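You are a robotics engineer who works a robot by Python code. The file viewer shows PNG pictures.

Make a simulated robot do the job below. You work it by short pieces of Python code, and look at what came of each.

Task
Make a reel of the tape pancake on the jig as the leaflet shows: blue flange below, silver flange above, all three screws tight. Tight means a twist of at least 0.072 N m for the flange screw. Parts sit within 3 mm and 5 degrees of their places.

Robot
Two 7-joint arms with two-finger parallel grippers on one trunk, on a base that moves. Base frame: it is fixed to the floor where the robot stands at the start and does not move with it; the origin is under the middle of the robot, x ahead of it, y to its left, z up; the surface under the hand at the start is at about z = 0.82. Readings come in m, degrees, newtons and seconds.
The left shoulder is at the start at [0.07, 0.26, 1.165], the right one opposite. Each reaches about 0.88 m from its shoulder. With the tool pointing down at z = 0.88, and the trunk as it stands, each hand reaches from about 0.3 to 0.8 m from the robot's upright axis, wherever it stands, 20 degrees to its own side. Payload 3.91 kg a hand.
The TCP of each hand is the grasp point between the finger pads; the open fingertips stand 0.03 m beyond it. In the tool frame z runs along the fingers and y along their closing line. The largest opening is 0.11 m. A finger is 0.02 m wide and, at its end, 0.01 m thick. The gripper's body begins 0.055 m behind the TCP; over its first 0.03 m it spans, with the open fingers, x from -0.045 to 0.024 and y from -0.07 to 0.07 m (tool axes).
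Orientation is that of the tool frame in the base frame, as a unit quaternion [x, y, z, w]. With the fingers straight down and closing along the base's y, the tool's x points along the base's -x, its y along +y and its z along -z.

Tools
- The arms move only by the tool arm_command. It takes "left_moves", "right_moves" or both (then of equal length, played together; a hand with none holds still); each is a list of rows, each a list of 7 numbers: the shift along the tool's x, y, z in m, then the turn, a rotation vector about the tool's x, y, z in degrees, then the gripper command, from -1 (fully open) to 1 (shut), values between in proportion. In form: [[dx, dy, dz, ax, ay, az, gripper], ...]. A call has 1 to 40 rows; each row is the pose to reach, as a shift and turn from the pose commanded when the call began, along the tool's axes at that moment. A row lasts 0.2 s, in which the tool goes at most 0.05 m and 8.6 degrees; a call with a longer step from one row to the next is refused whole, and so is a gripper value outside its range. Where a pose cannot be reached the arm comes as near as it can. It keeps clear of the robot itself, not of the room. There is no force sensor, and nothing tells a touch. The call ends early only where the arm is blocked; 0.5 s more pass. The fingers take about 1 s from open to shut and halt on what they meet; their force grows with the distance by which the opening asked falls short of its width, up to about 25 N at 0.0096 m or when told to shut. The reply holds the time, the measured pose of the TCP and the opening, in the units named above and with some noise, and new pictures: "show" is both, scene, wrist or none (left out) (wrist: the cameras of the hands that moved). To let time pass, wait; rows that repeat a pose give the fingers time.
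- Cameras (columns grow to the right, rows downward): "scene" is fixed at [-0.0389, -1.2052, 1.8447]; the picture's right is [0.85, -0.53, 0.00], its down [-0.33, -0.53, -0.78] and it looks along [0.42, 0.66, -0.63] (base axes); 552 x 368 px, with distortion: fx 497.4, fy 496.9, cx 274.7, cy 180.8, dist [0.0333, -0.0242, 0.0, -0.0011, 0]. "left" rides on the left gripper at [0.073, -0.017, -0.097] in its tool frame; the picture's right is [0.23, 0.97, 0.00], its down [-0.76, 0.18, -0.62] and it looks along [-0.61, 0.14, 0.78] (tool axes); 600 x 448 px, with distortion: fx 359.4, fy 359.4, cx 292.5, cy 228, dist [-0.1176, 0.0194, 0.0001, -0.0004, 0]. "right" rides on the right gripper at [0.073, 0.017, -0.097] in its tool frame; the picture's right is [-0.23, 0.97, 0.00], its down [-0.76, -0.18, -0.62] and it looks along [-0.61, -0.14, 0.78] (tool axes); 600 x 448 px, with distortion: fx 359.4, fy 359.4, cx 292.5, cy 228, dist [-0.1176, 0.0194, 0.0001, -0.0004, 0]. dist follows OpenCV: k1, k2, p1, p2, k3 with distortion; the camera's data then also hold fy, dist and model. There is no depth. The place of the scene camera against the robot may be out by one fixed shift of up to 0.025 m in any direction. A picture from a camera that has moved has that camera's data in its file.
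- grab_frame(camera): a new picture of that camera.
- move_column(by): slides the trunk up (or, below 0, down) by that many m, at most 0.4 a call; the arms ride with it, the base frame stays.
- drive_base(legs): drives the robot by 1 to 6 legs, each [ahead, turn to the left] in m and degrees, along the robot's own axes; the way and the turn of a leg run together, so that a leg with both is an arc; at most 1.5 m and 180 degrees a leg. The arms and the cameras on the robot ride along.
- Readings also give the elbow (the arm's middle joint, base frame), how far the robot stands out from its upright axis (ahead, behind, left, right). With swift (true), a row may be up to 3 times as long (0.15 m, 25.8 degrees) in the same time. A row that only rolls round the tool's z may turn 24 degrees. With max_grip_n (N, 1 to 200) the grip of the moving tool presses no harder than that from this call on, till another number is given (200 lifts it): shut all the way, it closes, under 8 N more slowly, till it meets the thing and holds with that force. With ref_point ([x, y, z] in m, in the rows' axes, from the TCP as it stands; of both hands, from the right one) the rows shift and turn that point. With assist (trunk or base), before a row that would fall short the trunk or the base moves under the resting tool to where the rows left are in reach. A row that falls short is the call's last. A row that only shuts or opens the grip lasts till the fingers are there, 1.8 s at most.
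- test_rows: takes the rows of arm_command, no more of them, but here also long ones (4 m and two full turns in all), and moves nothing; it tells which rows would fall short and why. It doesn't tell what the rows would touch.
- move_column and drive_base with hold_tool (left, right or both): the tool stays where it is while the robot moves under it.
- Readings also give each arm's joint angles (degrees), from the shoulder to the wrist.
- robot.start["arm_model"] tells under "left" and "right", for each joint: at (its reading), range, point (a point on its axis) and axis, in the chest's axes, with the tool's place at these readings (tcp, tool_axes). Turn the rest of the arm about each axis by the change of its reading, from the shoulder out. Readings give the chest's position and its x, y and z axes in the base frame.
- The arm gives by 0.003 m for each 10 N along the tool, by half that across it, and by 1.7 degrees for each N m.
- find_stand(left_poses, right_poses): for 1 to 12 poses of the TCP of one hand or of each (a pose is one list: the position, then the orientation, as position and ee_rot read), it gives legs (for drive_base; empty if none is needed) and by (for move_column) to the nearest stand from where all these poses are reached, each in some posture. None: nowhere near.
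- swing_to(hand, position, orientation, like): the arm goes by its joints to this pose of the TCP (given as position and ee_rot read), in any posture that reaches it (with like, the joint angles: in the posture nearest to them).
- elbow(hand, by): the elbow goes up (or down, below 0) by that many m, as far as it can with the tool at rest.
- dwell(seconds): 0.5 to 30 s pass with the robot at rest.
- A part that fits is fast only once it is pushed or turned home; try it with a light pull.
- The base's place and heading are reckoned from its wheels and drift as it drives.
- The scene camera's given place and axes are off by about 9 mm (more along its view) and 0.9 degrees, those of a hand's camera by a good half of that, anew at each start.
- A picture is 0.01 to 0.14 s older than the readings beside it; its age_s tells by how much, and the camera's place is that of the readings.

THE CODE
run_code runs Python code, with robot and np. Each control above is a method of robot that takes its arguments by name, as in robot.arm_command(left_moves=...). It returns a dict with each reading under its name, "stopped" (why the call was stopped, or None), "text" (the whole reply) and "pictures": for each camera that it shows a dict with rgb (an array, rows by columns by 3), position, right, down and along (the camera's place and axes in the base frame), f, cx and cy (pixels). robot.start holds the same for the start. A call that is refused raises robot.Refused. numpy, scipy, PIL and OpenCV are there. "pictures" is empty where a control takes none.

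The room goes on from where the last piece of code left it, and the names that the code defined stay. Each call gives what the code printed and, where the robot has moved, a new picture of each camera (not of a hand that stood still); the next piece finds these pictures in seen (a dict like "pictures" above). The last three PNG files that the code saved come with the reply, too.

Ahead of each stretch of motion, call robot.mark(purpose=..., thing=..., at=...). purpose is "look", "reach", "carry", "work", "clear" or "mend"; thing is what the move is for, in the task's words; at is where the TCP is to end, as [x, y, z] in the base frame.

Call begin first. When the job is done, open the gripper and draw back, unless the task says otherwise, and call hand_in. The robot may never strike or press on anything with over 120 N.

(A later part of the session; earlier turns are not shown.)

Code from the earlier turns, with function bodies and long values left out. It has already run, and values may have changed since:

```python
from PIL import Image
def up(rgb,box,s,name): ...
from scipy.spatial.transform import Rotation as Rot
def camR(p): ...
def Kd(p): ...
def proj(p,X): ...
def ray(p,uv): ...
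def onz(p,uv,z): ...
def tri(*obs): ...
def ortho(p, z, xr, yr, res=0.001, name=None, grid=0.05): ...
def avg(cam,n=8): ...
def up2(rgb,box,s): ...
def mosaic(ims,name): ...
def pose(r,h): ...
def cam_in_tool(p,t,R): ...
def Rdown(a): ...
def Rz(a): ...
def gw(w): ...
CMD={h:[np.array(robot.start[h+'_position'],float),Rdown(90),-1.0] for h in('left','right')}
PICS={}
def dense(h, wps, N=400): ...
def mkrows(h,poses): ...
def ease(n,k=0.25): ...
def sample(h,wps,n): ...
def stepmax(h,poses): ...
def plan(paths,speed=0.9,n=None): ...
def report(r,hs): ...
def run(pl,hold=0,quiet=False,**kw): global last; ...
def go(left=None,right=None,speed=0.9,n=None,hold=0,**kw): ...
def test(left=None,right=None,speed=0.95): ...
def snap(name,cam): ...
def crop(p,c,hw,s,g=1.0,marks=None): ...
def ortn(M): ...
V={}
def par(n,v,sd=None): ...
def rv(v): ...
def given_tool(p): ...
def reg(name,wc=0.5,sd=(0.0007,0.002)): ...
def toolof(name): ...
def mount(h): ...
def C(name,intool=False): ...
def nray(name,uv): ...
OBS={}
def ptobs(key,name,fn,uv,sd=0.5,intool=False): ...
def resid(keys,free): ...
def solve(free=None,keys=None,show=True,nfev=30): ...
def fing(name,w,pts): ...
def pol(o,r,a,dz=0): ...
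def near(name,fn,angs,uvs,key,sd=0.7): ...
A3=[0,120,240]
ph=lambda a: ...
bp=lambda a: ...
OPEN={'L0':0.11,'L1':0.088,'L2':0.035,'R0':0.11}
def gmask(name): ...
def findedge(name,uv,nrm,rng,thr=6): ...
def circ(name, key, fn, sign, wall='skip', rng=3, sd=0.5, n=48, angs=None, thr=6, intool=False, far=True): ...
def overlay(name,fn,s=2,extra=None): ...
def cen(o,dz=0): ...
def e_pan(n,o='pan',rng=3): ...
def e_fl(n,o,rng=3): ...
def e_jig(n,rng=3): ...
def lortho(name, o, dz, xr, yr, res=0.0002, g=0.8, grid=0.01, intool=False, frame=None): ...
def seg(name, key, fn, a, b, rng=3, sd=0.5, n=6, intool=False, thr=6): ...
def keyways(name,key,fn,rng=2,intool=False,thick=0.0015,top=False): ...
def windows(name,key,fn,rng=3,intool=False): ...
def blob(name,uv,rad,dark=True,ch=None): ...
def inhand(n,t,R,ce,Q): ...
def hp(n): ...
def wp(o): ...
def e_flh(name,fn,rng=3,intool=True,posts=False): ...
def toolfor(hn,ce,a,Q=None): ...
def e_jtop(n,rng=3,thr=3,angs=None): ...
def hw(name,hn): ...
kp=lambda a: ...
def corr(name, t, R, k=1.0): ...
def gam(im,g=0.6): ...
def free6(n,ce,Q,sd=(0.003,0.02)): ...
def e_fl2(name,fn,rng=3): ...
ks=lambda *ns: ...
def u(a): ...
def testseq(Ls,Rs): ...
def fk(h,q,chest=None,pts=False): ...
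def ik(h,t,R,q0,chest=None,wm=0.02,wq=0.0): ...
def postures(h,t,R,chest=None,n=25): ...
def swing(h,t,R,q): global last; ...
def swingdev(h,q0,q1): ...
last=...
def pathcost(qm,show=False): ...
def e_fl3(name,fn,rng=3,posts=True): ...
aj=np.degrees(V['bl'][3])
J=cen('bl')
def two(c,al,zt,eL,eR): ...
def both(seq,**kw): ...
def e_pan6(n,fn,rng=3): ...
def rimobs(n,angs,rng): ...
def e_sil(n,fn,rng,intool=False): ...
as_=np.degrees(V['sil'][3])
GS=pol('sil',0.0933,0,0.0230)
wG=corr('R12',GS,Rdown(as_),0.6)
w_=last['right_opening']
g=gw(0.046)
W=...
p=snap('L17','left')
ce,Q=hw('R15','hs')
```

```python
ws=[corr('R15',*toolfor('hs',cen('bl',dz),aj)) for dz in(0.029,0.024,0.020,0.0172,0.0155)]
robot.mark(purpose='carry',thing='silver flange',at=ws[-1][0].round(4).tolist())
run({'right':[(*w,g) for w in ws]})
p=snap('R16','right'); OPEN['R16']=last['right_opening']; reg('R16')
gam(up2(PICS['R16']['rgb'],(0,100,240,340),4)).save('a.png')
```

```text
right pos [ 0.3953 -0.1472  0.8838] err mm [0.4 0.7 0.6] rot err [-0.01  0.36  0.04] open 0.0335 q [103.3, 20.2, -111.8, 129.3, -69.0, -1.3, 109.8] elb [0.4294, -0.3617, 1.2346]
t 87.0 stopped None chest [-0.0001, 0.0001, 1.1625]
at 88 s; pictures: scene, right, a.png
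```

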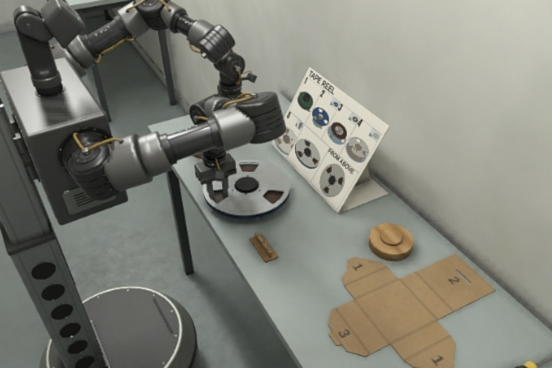

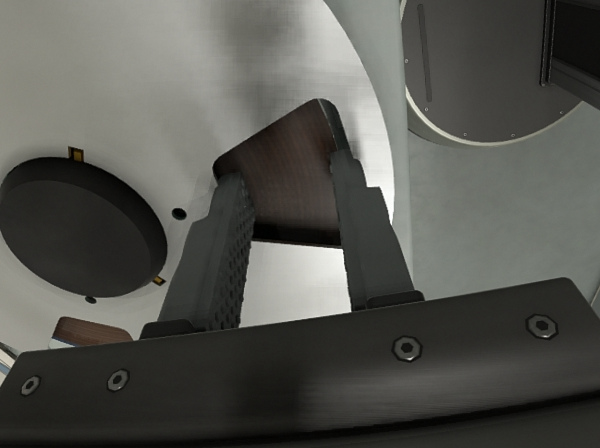

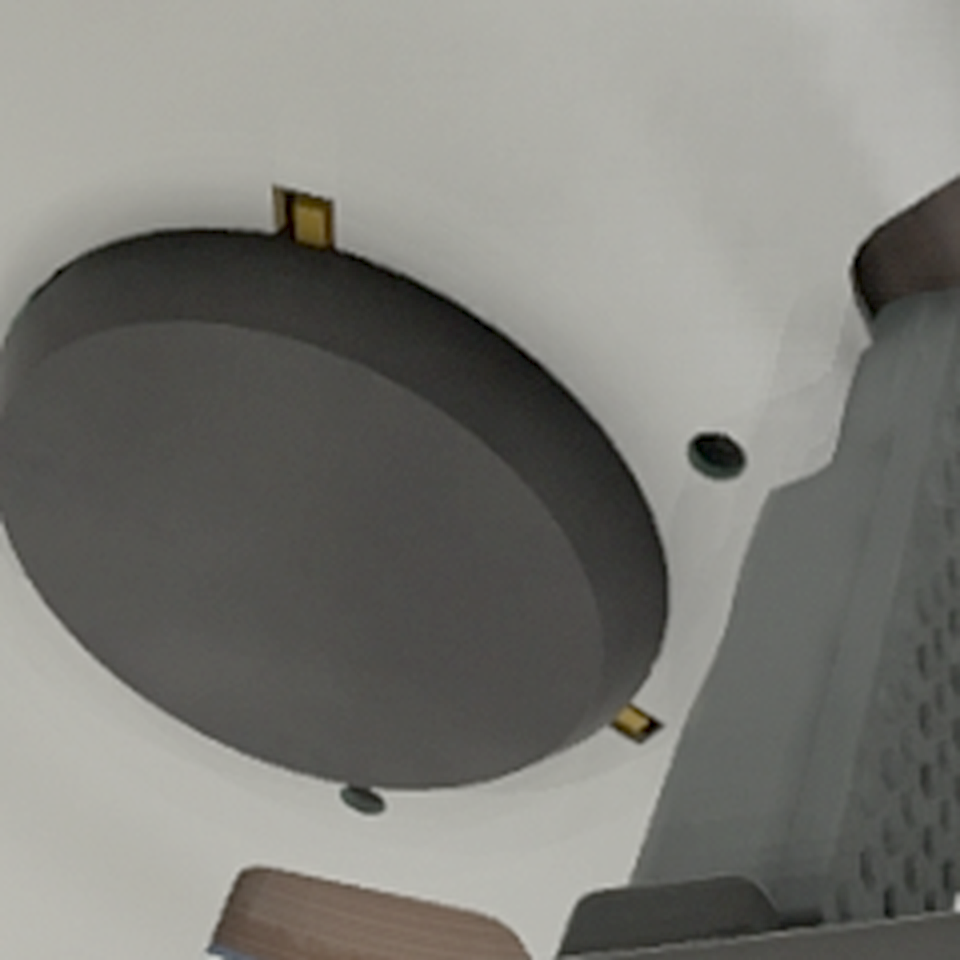

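```python
robot.mark(purpose='clear',thing='silver flange',at=(ws[-1][0]+[0,0,0.05]).round(4).tolist())
run({'right':[(*ws[-1],gw(0.022))]})
p=snap('R17','right'); OPEN['R17']=last['right_opening']; reg('R17',0.2,(0.001,0.003))
go(right=[(ws[-1][0]+[0,-0.003,0.05],Rdown(aj),gw(0.022))],n=3)
p=snap('R18','right'); OPEN['R18']=last['right_opening']; reg('R18'); p=snap('L18','left'); OPEN['L18']=0.0; reg('L18')
gam(up2(PICS['R17']['rgb'],(0,100,240,340),4)).save('a.png'); gam(up2(PICS['R18']['rgb'],(0,40,300,300),4)).save('b.png'); up2(PICS['L18']['rgb'],(380,60,600,280),4).save('c.png')
```

```text
right pos [ 0.3951 -0.1472  0.884 ] err mm [0.2 0.7 0.8] rot err [ 0.06  0.12 -0.04] open 0.0224 q [103.3, 20.2, -111.7, 129.5, -69.0, -1.6, 110.0] elb [0.4287, -0.3667, 1.2342]
t 89.3 stopped None chest [-0.0004, 0.0004, 1.1625]
right pos [ 0.3958 -0.1509  0.9323] err mm [ 0.9 -0.  -0.9] rot err [ 0.08 -0.08 -0.1 ] open 0.0223 q [109.7, 21.7, -108.9, 131.3, -69.5, 6.4, 111.0] elb [0.4159, -0.3738, 1.2755]
t 90.3 stopped None chest [0.0005, -0.0002, 1.165]
at 90 s; pictures: scene, right, a.png, b.png, c.png
```

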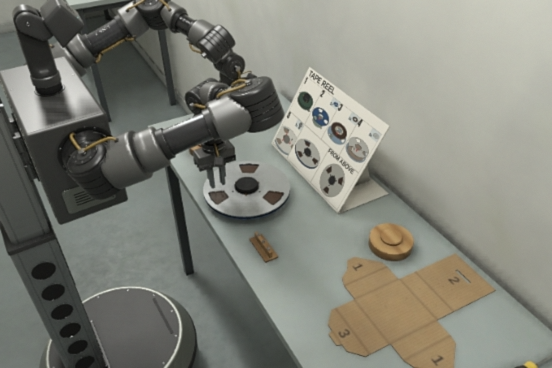

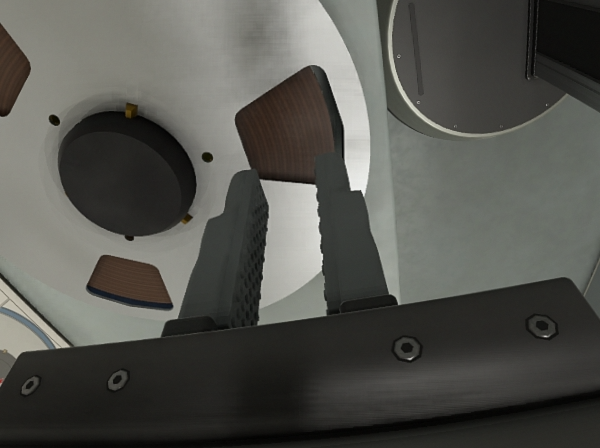

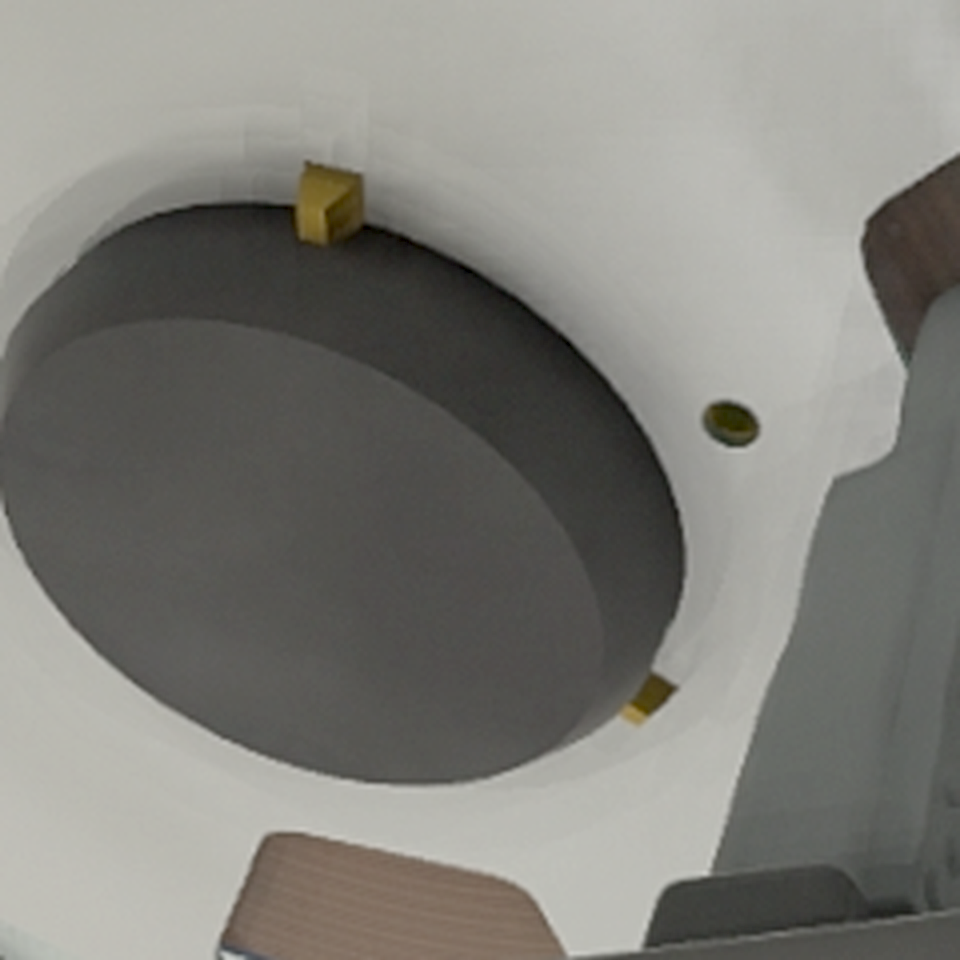

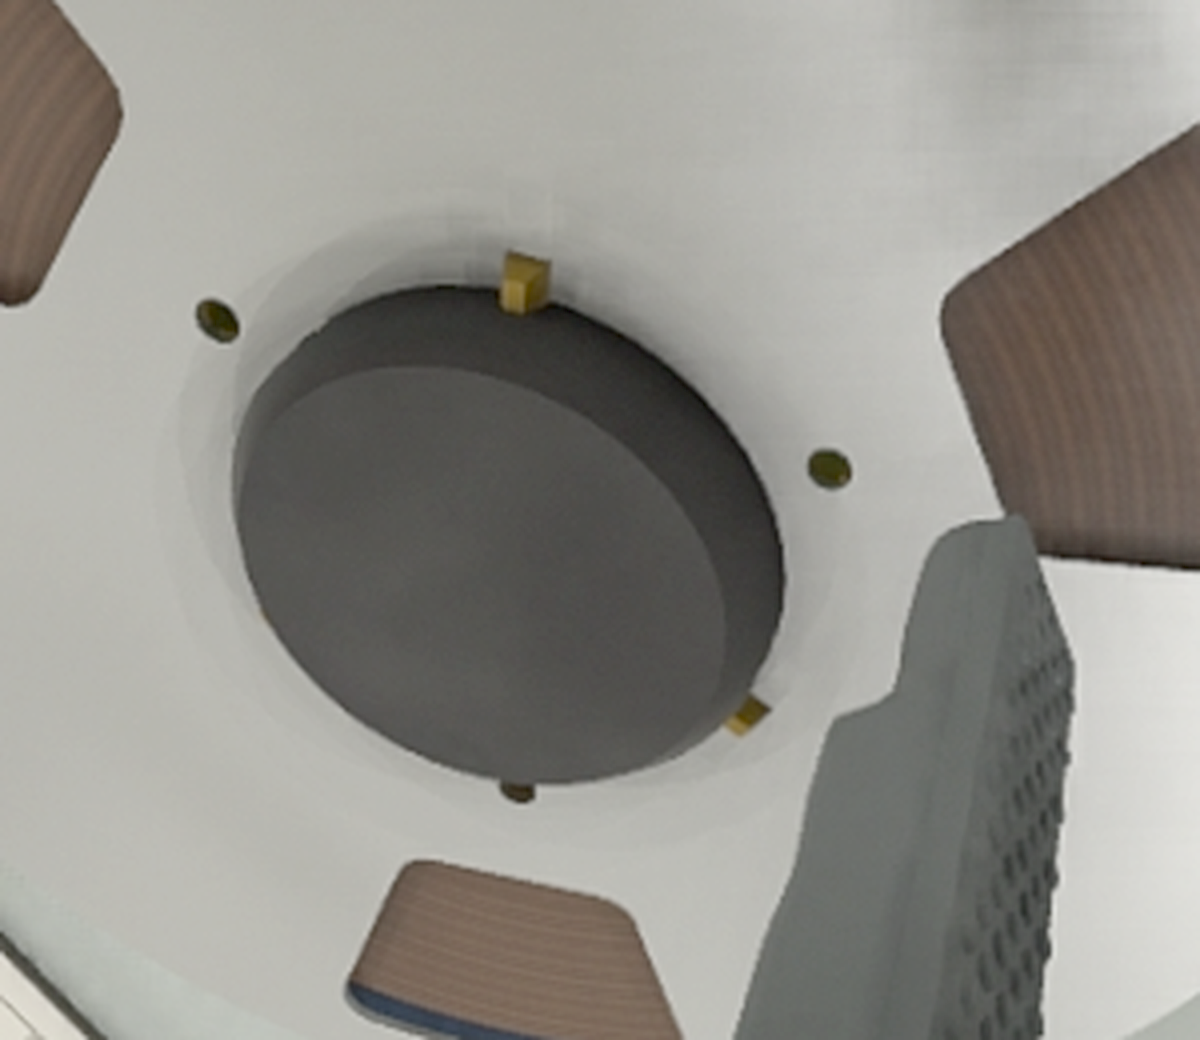

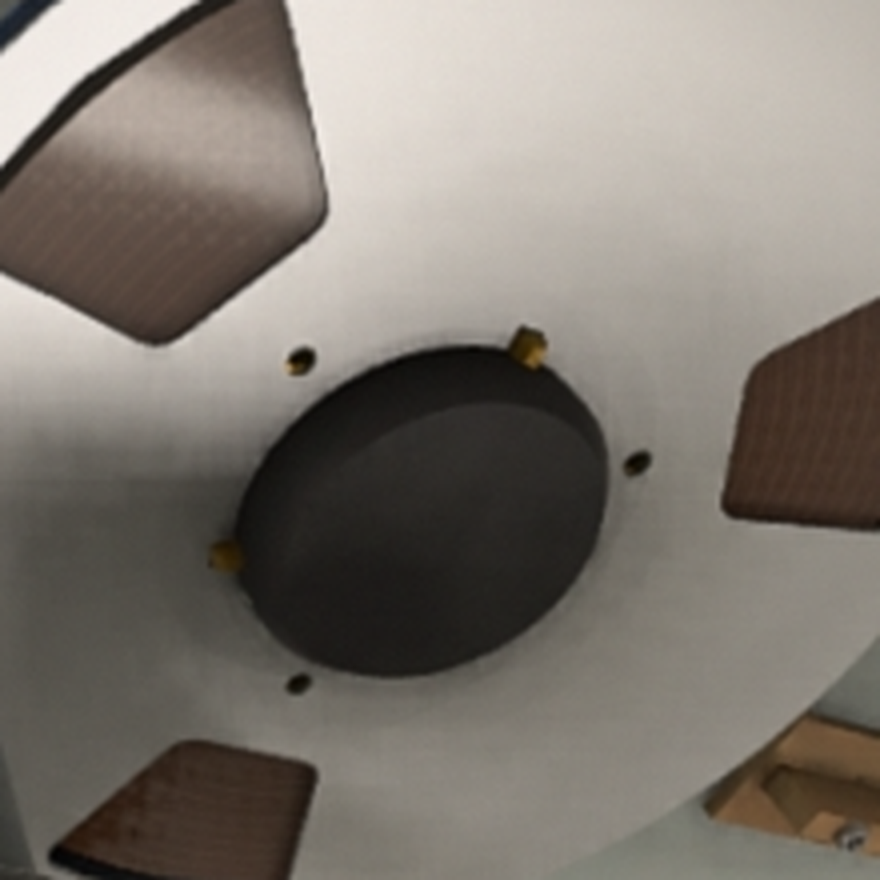

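```python
import time
par('sl',[*cen('bl',0.011),V['bl'][3]])
for k in list(OBS):
    if k[0] in('L13','R9','L17','R15','R14','L15','R11'): del OBS[k]
def e_top(n,rng,rim=True):
    fn=lambda:wp('sl')
    if rim: circ(n,'s_out',lambda:(fn()[0],V['Rf'][0]),1,'skip',rng,n=90)
    windows(n,'s_w',fn,rng)
    circ(n,'jt',lambda:(cen('jig',V['ht'][1]),V['ht'][0]),1,'top',min(rng,3),thr=3,far=False)
    if rng<4:
        for a in A3: circ(n,('s_h',a),lambda a=a:(pol('sl',V['rs'][0],a),V['rsh'][0]),-1,'top',1.5,n=12,thr=20)
PICS['R17']['excl']=[[(60,260),(130,260),(130,320),(60,320)]]; PICS['R18']['excl']=[[(115,225),(145,225),(145,245),(115,245)]]
t0=time.time()
for rng in(5,2.5):
    for n in('R17','R18','L18'): e_top(n,rng)
    solve(['sl','d_R17','d_R18','d_L18'],ks('R17','R18','L18'),show=rng==2.5)
used=sorted({k[0] for k in OBS}); act=[n for n in V if (not n.startswith('d_') or n[2:] in used) and n not in('blue2','m_scene','tf','pan2','hs')]
solve(act,nfev=5,show=('m_','fing','jig','bl','sl','pan','r','h','post','key','d_R17','d_R18'))
print(time.time()-t0,'R17 tip over tape',toolof('R17')[0][2]-V['fing'][1]-(hp('pan3')[0][2]+V['dzt'][0]))
overlay('R18','a.png'); overlay('R17','b.png');
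```

```text
rms 0.5 255
  sl [ 488.3 -153.3  855.6 3089. ] +- [0.1 0.1 0.1 1.6]
  d_R17 [-1.  -2.4 -0.5  0.7  1.5 -0.8] +- [0.1 0.2 0.2 2.4 1.7 1.9]
  d_R18 [-0.9 -1.   0.3  0.5  0.5 -0.7] +- [0.1 0.2 0.2 1.2 1.4 1.5]
  d_L18 [-0.2 -0.3 -0.5  2.6  0.4 -0.8] +- [0.3 0.2 0.4 1.2 1.5 1.5]
rms 0.62 2227
  m_left [-7.3 -7.3 -2.2  6.6 -6.9  4.1] +- [0.2 0.2 0.6 1.  1.1 1. ]
  m_right [0.1 2.4 5.  4.8 6.5 3.1] +- [0.2 0.3 0.6 1.  1.2 1.3]
  fing [ 9.6 30.7] +- [0.1 0.6]
  pan [ 491.8  146.4  854.4 -232.9] +- [0.3 0.3 0.7 1.9]
  blue [ 765.5  215.2  847.5 3519.4] +- [0.3 0.4 0.7 1.6]
  rs [47.2] +- [0.]
  post [8.] +- [0.1]
  jig [ 488.5 -153.4  841.4 3084.8] +- [0.3 0.2 0.8 8.4]
  hub [36.9 22. ] +- [0.1 0.5]
  rp [3.9] +- [0.]
  hb [ -0.4   0.5   0.8 -10.   -2.9  -0.1] +- [0.2 0.1 0.6 1.8 2.  1.4]
  ht [32.9 28.1] +- [0.1 0.4]
  key [39.9 17.9] +- [0.3 0.7]
  bl [ 488.5 -153.2  844.6 3084.3] +- [0.3 0.3 0.7 2. ]
  rsh [3.] +- [0.]
  pan3 [-0.5 -0.2 -0.7 -2.2 -2.3 -0. ] +- [ 0.4  0.5  0.8  2.9  3.1 20. ]
  d_R17 [-0.6 -2.1 -0.3  0.8  1.5 -0.5] +- [0.3 0.3 0.4 2.4 1.8 2. ]
  d_R18 [-0.5 -0.7  0.4 -0.   0.2 -0.4] +- [0.3 0.3 0.4 1.3 1.5 1.6]
  sl [ 488.4 -153.3  855.4 3088.2] +- [0.3 0.2 0.7 1.9]
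20.867013692855835 R17 tip over tape 0.002891255670070536
at 90 s; pictures: a.png, b.png
```

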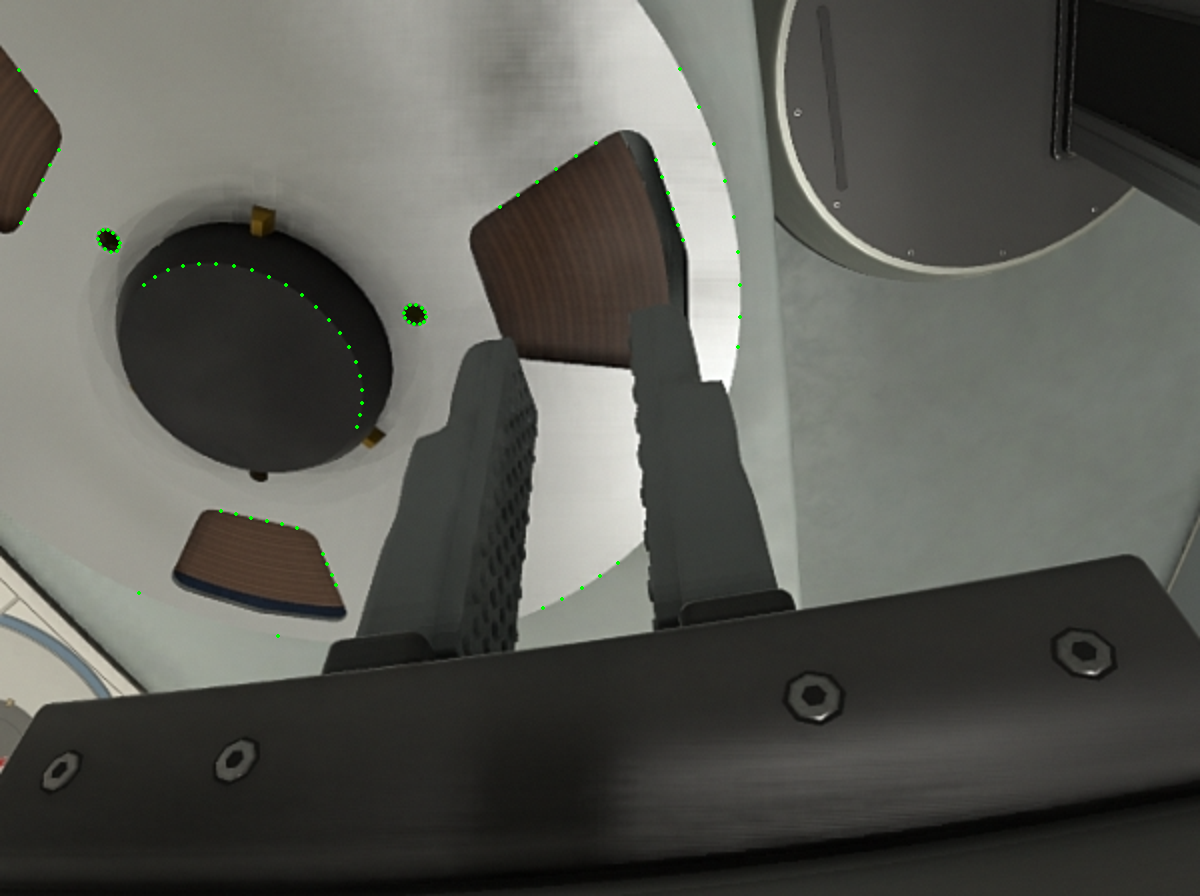

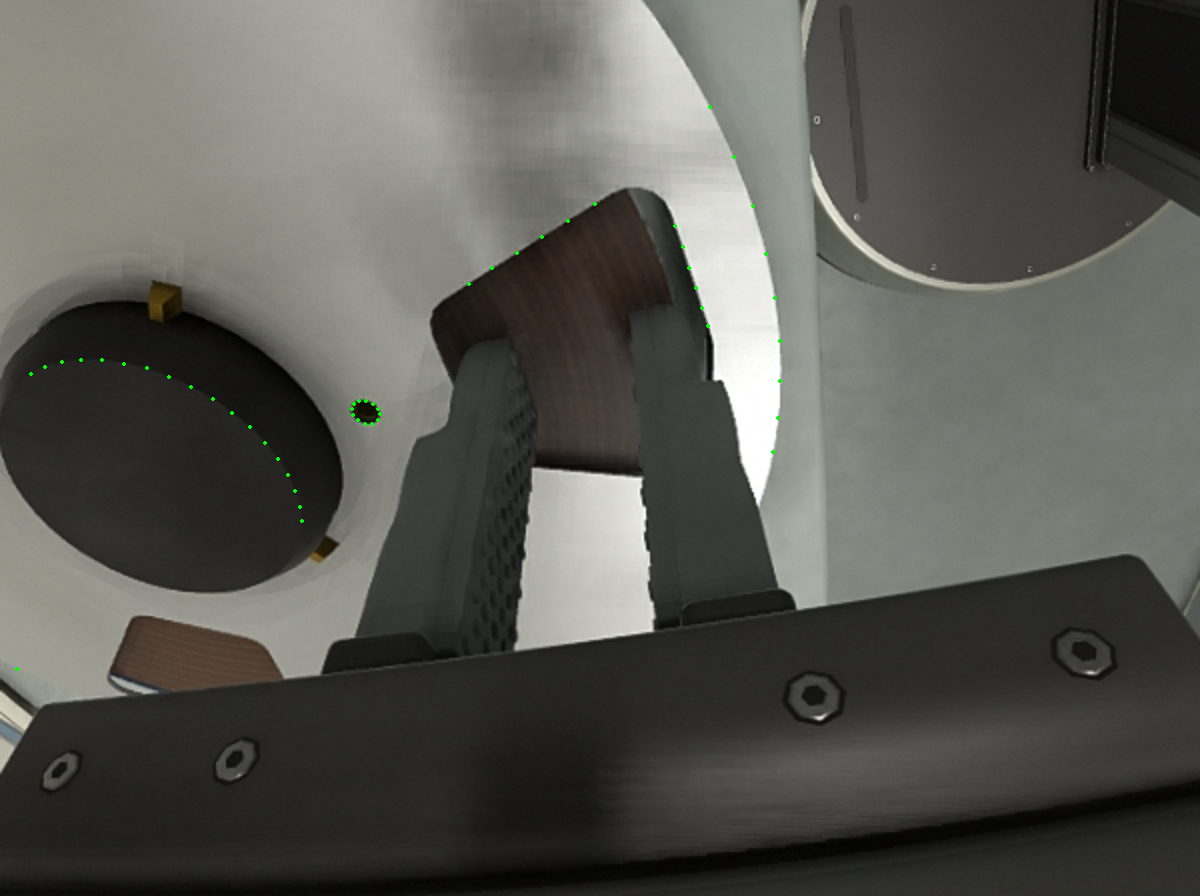

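```python
sp=[(243,88),(272.7,82.5),(303.5,77.5)]
print(tri((C('R0'),sp[2]),(C('L18'),(592,269))))
SC=[onz(C('R0'),s,0.838) for s in sp]; print(np.round(SC,4))
def Rtilt(a,t): return Rdown(a)@rv([0,np.radians(t),0])
Wl=[(np.array([0.525,0.10,1.03]),Rtilt(290,-14),1.0)]
print(Wl[0][1][:,2])
X0=0.0062
def overscrew(S_,a,ztip,x0=None):
    R=Rdown(a); return np.array([S_[0],S_[1],ztip+V['fing'][1]])-R[:,0]*(X0 if x0 is None else x0),R
Wr=[(*overscrew(SC[2],aj,0.872),gw(0.018))]
Wr=[(np.array([0.405,-0.26,0.93]),Rdown(aj),gw(0.02))]+Wr
test(left=Wl,right=Wr)
robot.mark(purpose='reach',thing='flange screw',at=overscrew(SC[2],aj,0.835)[0].round(4).tolist())
go(left=Wl,right=Wr)
p=snap('R19','right'); OPEN['R19']=0.018; reg('R19'); p=snap('L19','left'); OPEN['L19']=0.0; reg('L19')
gam(up2(PICS['R19']['rgb'],(200,0,400,200),5),0.8).save('a.png')
```

```text
(array([ 0.41816585, -0.34354334,  0.84681239]), [array([ 0.4, -1. ]), array([ 0.9, -0.3])])
[[ 0.4176 -0.405   0.838 ]
 [ 0.4193 -0.3749  0.838 ]
 [ 0.4214 -0.3445  0.838 ]]
[-0.22733222 -0.08274216 -0.97029573]
6 every row is in reach
left pos [0.5254 0.0996 1.0297] err mm [ 0.4 -0.4 -0.3] rot err [ 0.03 -0.12 -0.05] open 0.0001 q [118.3, 10.1, -116.7, 85.7, -69.7, 43.2, 4.7] elb [0.4082, 0.3014, 1.3315]
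right pos [ 0.4232 -0.3402  0.9024] err mm [ 1.4 -1.9 -0.3] rot err [ 0.24 -0.09 -0.02] open 0.0188 q [109.5, 51.5, -118.2, 125.6, -72.5, 2.5, 74.7] elb [0.3175, -0.5372, 1.2374]
t 92.3 stopped None chest [0.0006, 0.0003, 1.1648]
at 92 s; pictures: scene, right, left, a.png
```

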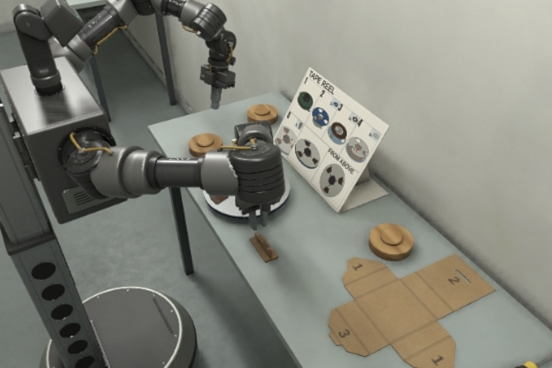

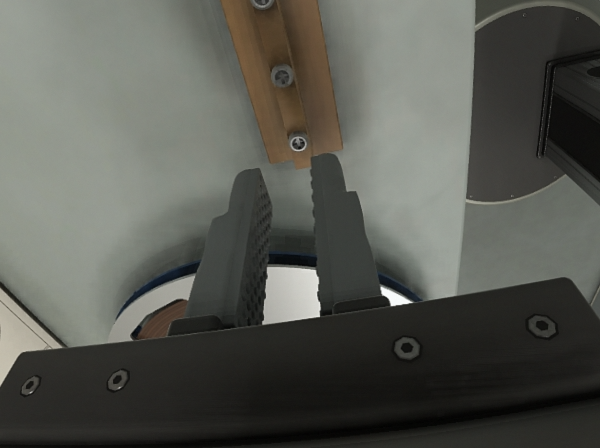

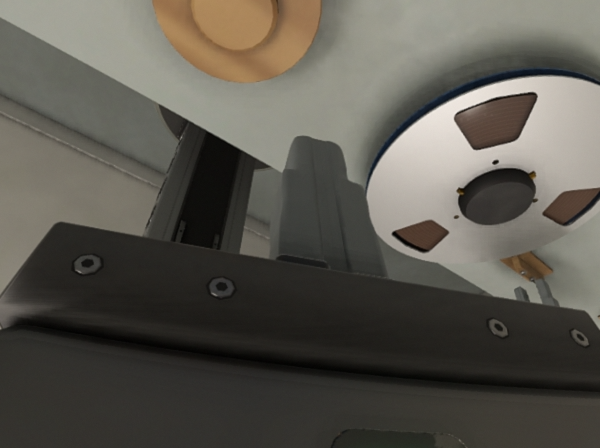

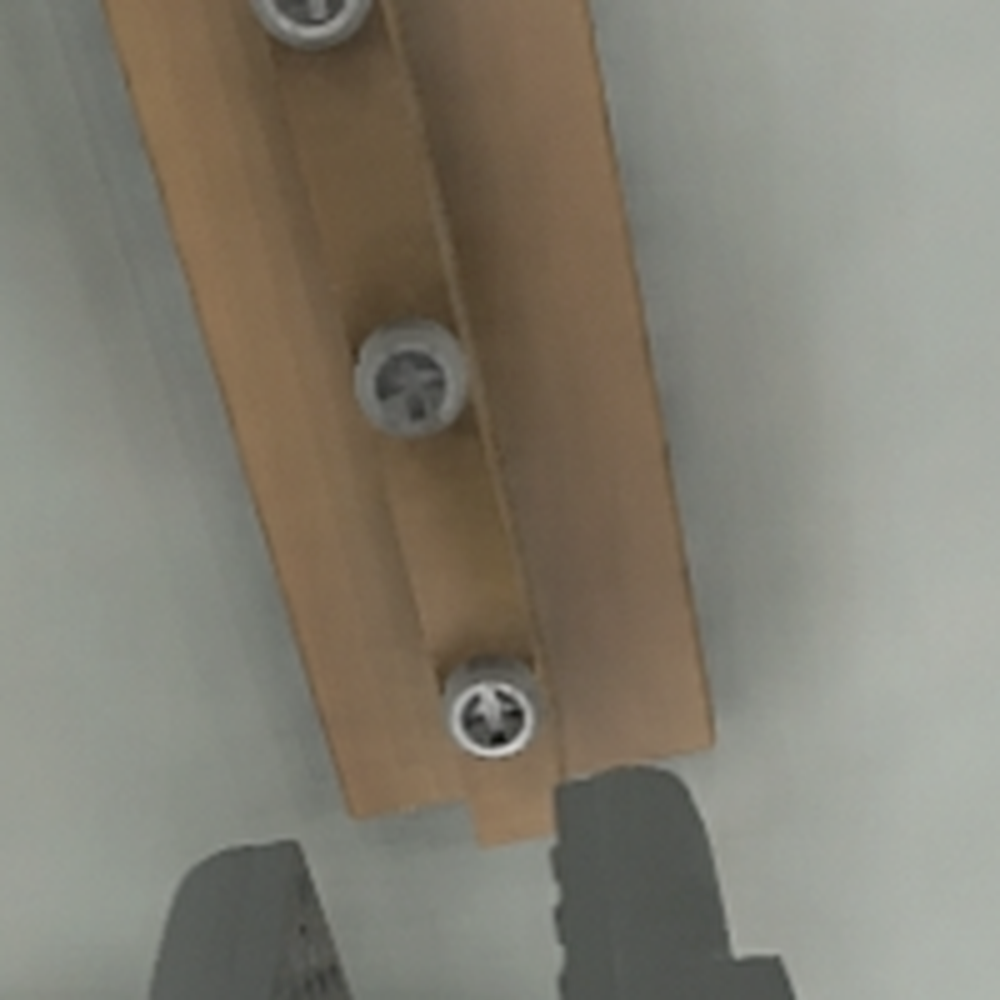

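```python
pairs={'s3':((303.1,77.0),(297.9,142.7)),'s2':((272.4,82.2),(281.7,76.7)),'cfar':((324.8,86.1),(269.5,163.5)),'cnear':((319.8,47.2),(342.7,148.7)),'bar':((318.9,77.7),(295.7,169.1))}
for k,(a,b) in pairs.items():
    X,e=tri((C('R0'),a),(C('R19'),b)); print(k,X.round(4),e); par('p_'+k,X)
    ptobs(('R0','p',k),'R0',lambda k=k:V['p_'+k],a,0.4); ptobs(('R19','p',k),'R19',lambda k=k:V['p_'+k],b,0.6)
for rng in(5,2.5):
    circ('R19','bl_out',lambda:(cen('bl'),V['Rf'][0]),1,0.002,rng,angs=np.arange(200,330,3)); e_top('L19',rng)
    solve(['d_R19','d_L19']+['p_'+k for k in pairs],ks('R19','L19')+[k for k in ks('R0') if k[1]=='p'],show=rng<3)
print(toolof('R19')[0]-PICS['R19']['cmd'][0])
X=V['p_s3']; fr=(X,Rz(aj+90))
mosaic([lortho('R19',None,0,(-0.012,0.045),(-0.012,0.012),0.00005,0.8,0.002,frame=fr)],'a.png')
mosaic([crop(PICS['R19'],(298,142),20,16,0.8),crop(PICS['L19'],(530,272),20,16,0.8)],'b.png')
```

```text
s3 [ 0.4176 -0.3442  0.85  ] [array([0., 0.]), array([ 0.1, -0.1])]
s2 [ 0.4158 -0.3735  0.8502] [array([0.1, 0.1]), array([ 0.2, -0.2])]
cfar [ 0.4384 -0.3256  0.8254] [array([0.1, 0.2]), array([ 0.3, -0.2])]
cnear [ 0.3995 -0.3235  0.8261] [array([-0.1, -0.2]), array([-0.3,  0.2])]
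bar [ 0.4227 -0.3298  0.8464] [array([0.1, 0.2]), array([ 0.3, -0.2])]
rms 0.59 160
  d_R19 [ 0.1 -0.6 -1.3 -1.5 -1.1  2.2] +- [0.2 0.4 0.5 1.9 1.9 1.6]
  d_L19 [ 0.1 -0.2 -0.   0.8  0.3  0.7] +- [0.4 0.3 0.5 1.1 1.2 1.4]
  p_s3 [ 418.  -344.4  847.7] +- [0.3 0.3 1. ]
  p_s2 [ 416.2 -373.9  847.9] +- [0.4 0.3 1.3]
  p_cfar [ 439.  -325.6  823. ] +- [0.4 0.4 1.2]
  p_cnear [ 399.7 -323.5  823.5] +- [0.3 0.4 1.2]
  p_bar [ 423.1 -329.9  844.1] +- [0.3 0.4 1. ]
[ 0.00107212 -0.0011991  -0.00044624]
at 92 s; pictures: a.png, b.png
```

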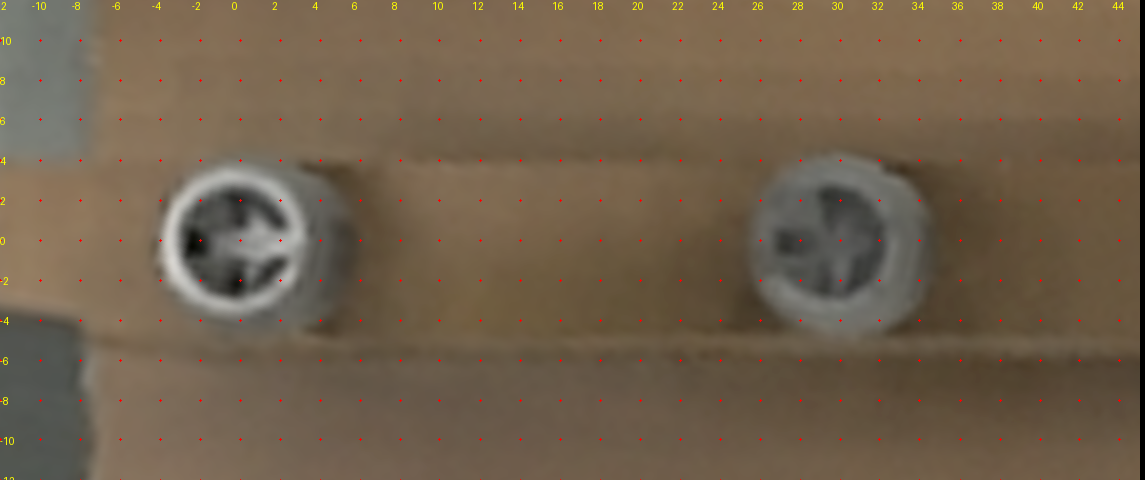

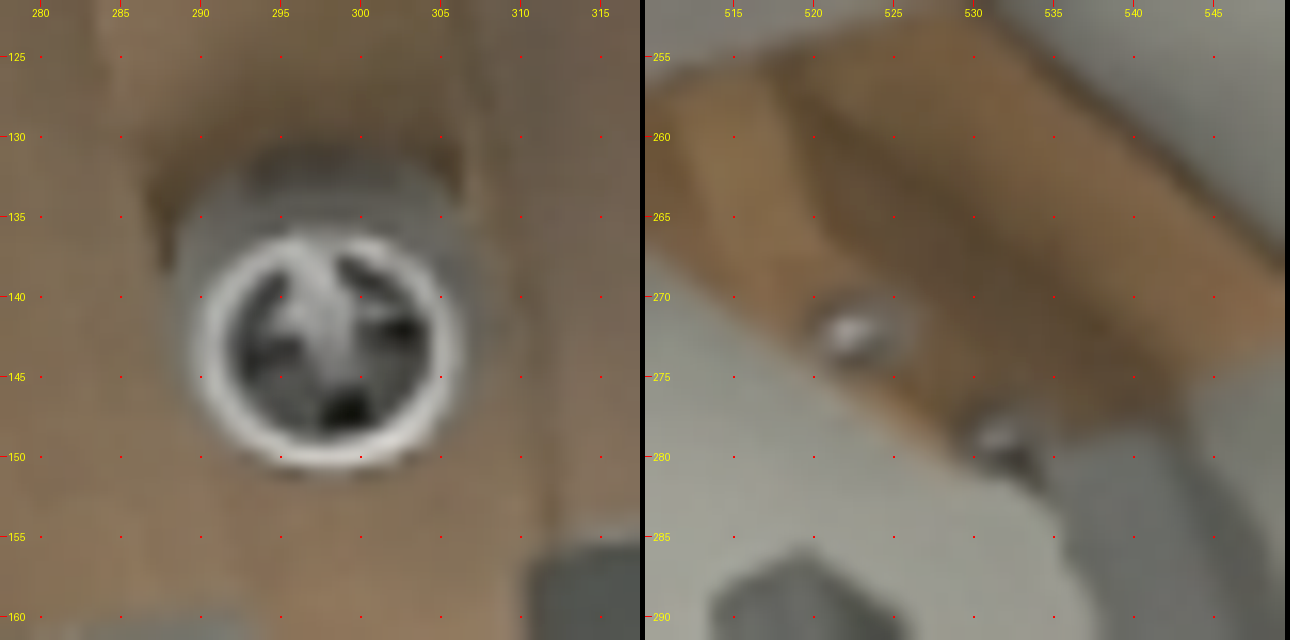

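```python
S3=V['p_s3'].copy(); AP=aj+90
w=overscrew(S3,AP,0.855); off=PICS['R19']['cmd'][0]-toolof('R19')[0]
robot.mark(purpose='reach',thing='flange screw',at=overscrew(S3,AP,0.8441)[0].round(4).tolist())
go(right=[(w[0]+0.5*off,w[1],gw(0.017))])
p=snap('R20','right'); OPEN['R20']=0.017; reg('R20')
c=C('R20'); print(proj(c,V['p_s3']),proj(c,V['p_s2']),proj(c,V['p_bar']),proj(c,V['p_cfar']),proj(c,V['p_cnear']))
crop(p,(265,150),110,5,0.8,proj(c,[V['p_'+k] for k in pairs])).save('a.png')
```

```text
right pos [ 0.4109 -0.3428  0.8865] err mm [-0.4  0.6  0.6] rot err [ 0.11 -0.12 -0.1 ] open 0.018 q [108.4, 52.2, -120.3, 127.4, -70.9, -0.5, -14.5] elb [0.3156, -0.5432, 1.2271]
t 95.8 stopped None chest [0.0005, 0.0005, 1.164]
[288.97887667 158.00631518] [361.82199585 143.61270242] [251.88995559 152.14677191] [235.07146832 101.76001541] [260.40603199 177.35002238]
at 96 s; pictures: scene, right, a.png
```

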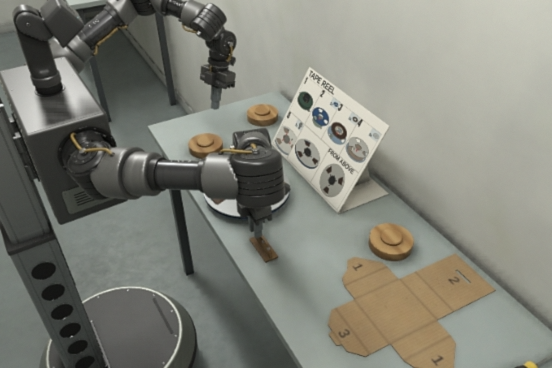

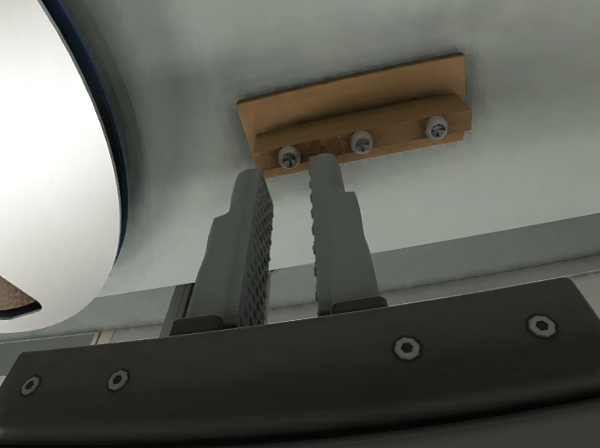

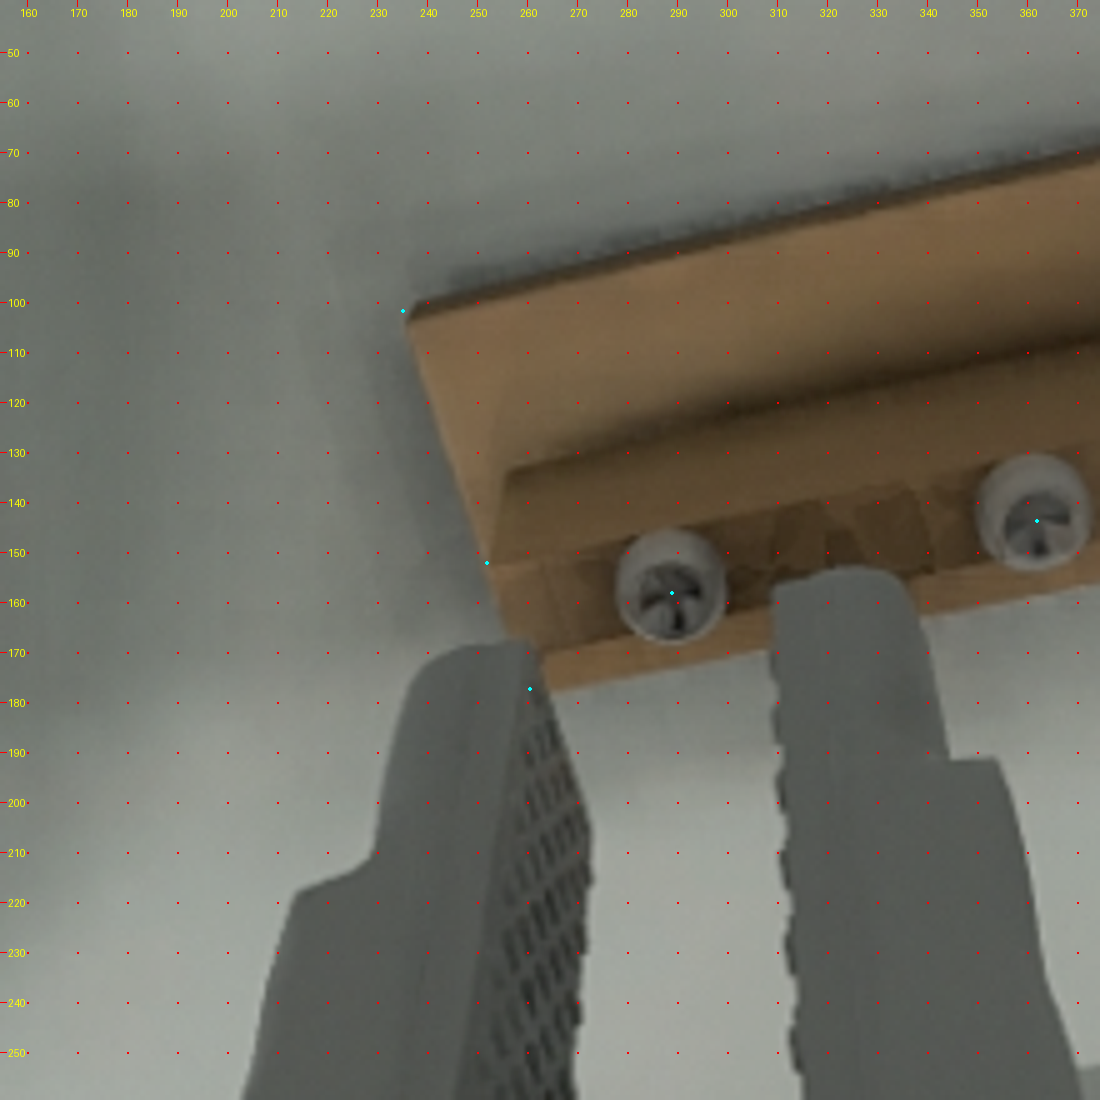

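```python
OPEN['R20']=0.018
fing('R20',0.0178,{(1,-1):(260.7,167.2),(-1,-1):(273,205),(1,1):(308.7,156.3)})
par('p_s1',V['p_s2']*2-V['p_s3']); par('rrec',0.0028,0.0005)
ptobs(('R0','p','s1'),'R0',lambda:V['p_s1'],(242.2,87.5),0.4)
for k,uv in{'s3':(288.4,158.6),'s2':(361.7,144.5),'bar':(252,152.5),'cfar':(235.7,103.7)}.items(): ptobs(('R20','p',k),'R20',lambda k=k:V['p_'+k],uv,0.6)
PICS['R20']['rgb']; OPENSAVE=OPEN['R20']
for rng in(3,2):
    circ('R20','s_out',lambda:(cen('sl'),V['Rf'][0]),1,'top',rng,angs=np.arange(180,330,3),thr=30)
    for k in('s1','s2','s3'): circ('R20',('rec',k),lambda k=k:(V['p_'+k],V['rrec'][0]),-1,'top',rng,n=16,thr=5,sd=0.8)
    for k in('s2','s3'): circ('R19',('rec',k),lambda k=k:(V['p_'+k],V['rrec'][0]),-1,'top',2,n=16,thr=5,sd=0.8)
    solve(['d_R19','d_R20','rrec']+['p_'+k for k in list(pairs)+['s1']],ks('R19','R20')+[k for k in ks('R0') if k[1]=='p'],show=rng<3)
t,R=toolof('R20'); print('tool-cmd',(t-PICS['R20']['cmd'][0])*1000,'screw top in tool',R.T@(V['p_s3']-t)*1000, 'bar',R.T@(V['p_bar']-t)*1000)
print([ (k[1:],np.round(OBS[k][2](C('R20',True)),1)) for k in ks('R20') if k[1]=='f'])
overlay('R20',None,6).crop((240*6,90*6,470*6,200*6)).save('a.png')
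```

```text
rms 0.69 164
  d_R19 [ 0.1 -0.3 -1.3 -1.5 -0.5  1.4] +- [0.2 0.3 0.4 1.9 1.8 1.3]
  d_R20 [ 0.5  0.1  0.7  0.1 -0.8 -0. ] +- [0.3 0.2 0.3 1.6 1.6 1.5]
  rrec [2.8] +- [0.]
  p_s3 [ 418.  -343.9  847.5] +- [0.2 0.2 0.5]
  p_s2 [ 416.2 -373.8  848.3] +- [0.2 0.2 0.5]
  p_cfar [ 438.8 -325.6  823.7] +- [0.2 0.3 0.7]
  p_cnear [ 399.7 -323.5  823.9] +- [0.3 0.4 1.1]
  p_bar [ 423.2 -329.6  844. ] +- [0.2 0.2 0.6]
  p_s1 [ 414.3 -403.7  848.1] +- [0.3 0.3 0.7]
tool-cmd [0.51163893 0.82524592 1.19135235] screw top in tool [ 6.18988243  0.98735037 39.61664067] bar [ 10.57598761 -13.56670215  43.06467683]
[(('f', 1, -1), array([ 1. , -0.6])), (('f', -1, -1), array([1.9, 1.9])), (('f', 1, 1), array([-3.3,  1.5]))]
at 96 s; pictures: a.png
```

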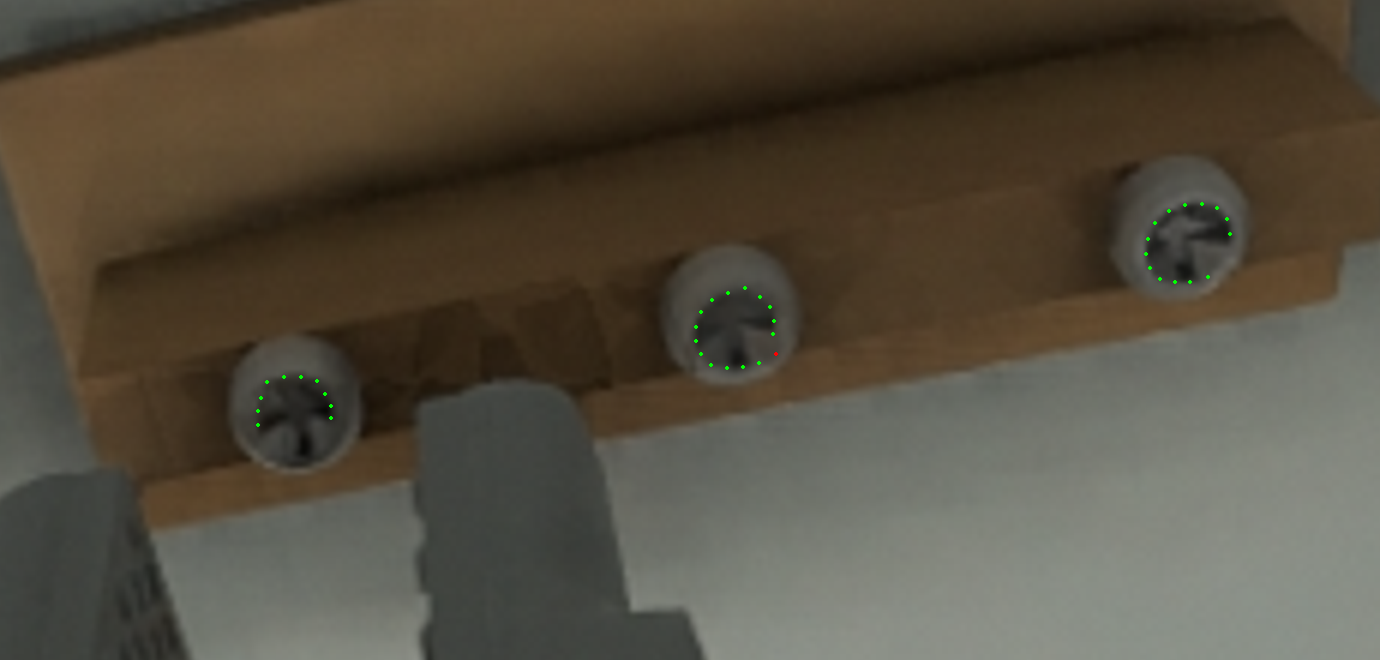

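```python
tc,Rc_=CMD['right'][:2]; tgt=tc+Rc_@np.array([0,0.0008,0.0126])
run({'right':[(tc+(tgt-tc)*k,Rc_,gw(0.017)) for k in(0.4,0.75,0.93,1.0)]})
p=snap('R21','right'); OPEN['R21']=last['right_opening']; reg('R21')
run({'right':[(tgt,Rc_,gw(0.003))]})
p=snap('R22','right'); OPEN['R22']=last['right_opening']; reg('R22')
mosaic([crop(PICS['R21'],(290,175),45,7,0.7),crop(PICS['R22'],(290,175),45,7,0.7)],'a.png')
```

```text
right pos [ 0.4118 -0.3435  0.8772] err mm [0.6 0.7 3.9] rot err [ 0.11 -0.23 -0.1 ] open 0.0179 q [106.8, 52.2, -120.5, 126.6, -70.2, -1.9, -15.2] elb [0.3161, -0.5431, 1.2255]
t 97.0 stopped None chest [-0.0002, 0.0009, 1.1645]
right pos [ 0.4123 -0.3433  0.8772] err mm [1.1 0.9 3.9] rot err [ 0.23 -0.01 -0.21] open 0.0081 q [106.8, 52.3, -120.5, 126.4, -70.1, -1.7, -15.5] elb [0.3174, -0.5439, 1.2225]
t 98.1 stopped None chest [-0.0002, 0.0013, 1.1643]
at 98 s; pictures: scene, right, a.png
```

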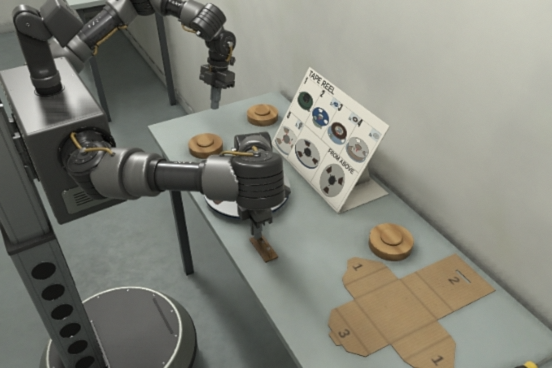

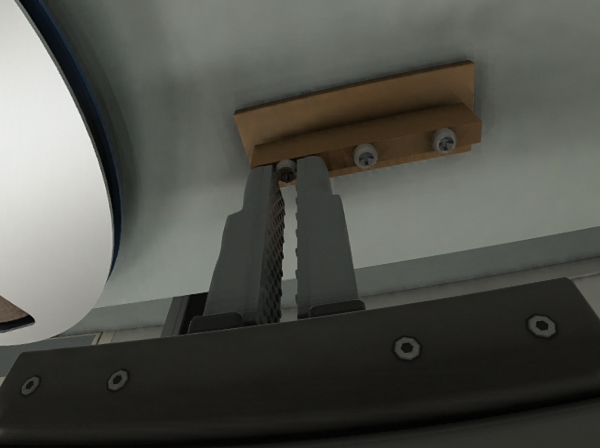

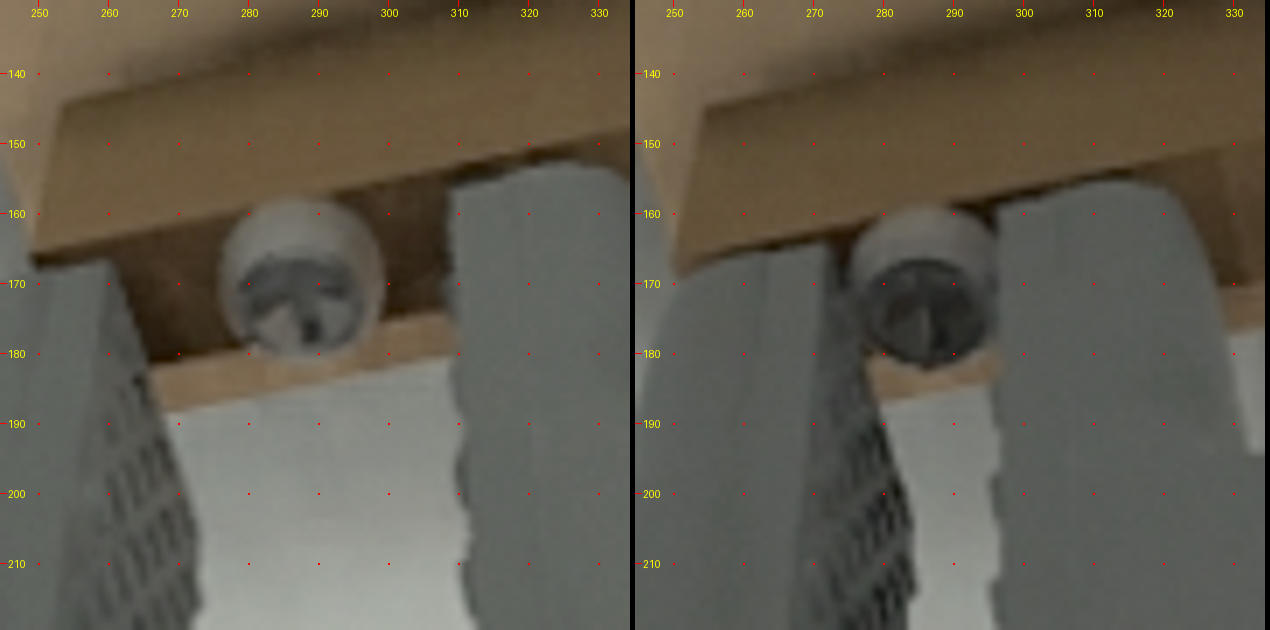

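```python
robot.mark(purpose='carry',thing='flange screw',at=[0.435,-0.15,0.893])
gs=gw(0.003)
run({'right':[(tgt+[0,0,dz],Rc_,gs) for dz in(0.005,0.012,0.025,0.04,0.047)]})
p=snap('R23','right'); OPEN['R23']=last['right_opening']; reg('R23')
mosaic([crop(PICS['R22'],(286,165),30,10,0.7),crop(PICS['R23'],(286,165),30,10,0.7)],'a.png')
```

```text
right pos [ 0.4126 -0.3444  0.9193] err mm [ 1.4 -0.2 -1. ] rot err [ 0.23  0.11 -0.21] open 0.0081 q [113.3, 52.9, -119.2, 128.6, -73.3, 4.6, -13.7] elb [0.3068, -0.5445, 1.2502]
t 99.4 stopped None chest [-0.0, 0.0003, 1.1665]
at 99 s; pictures: scene, right, a.png
```

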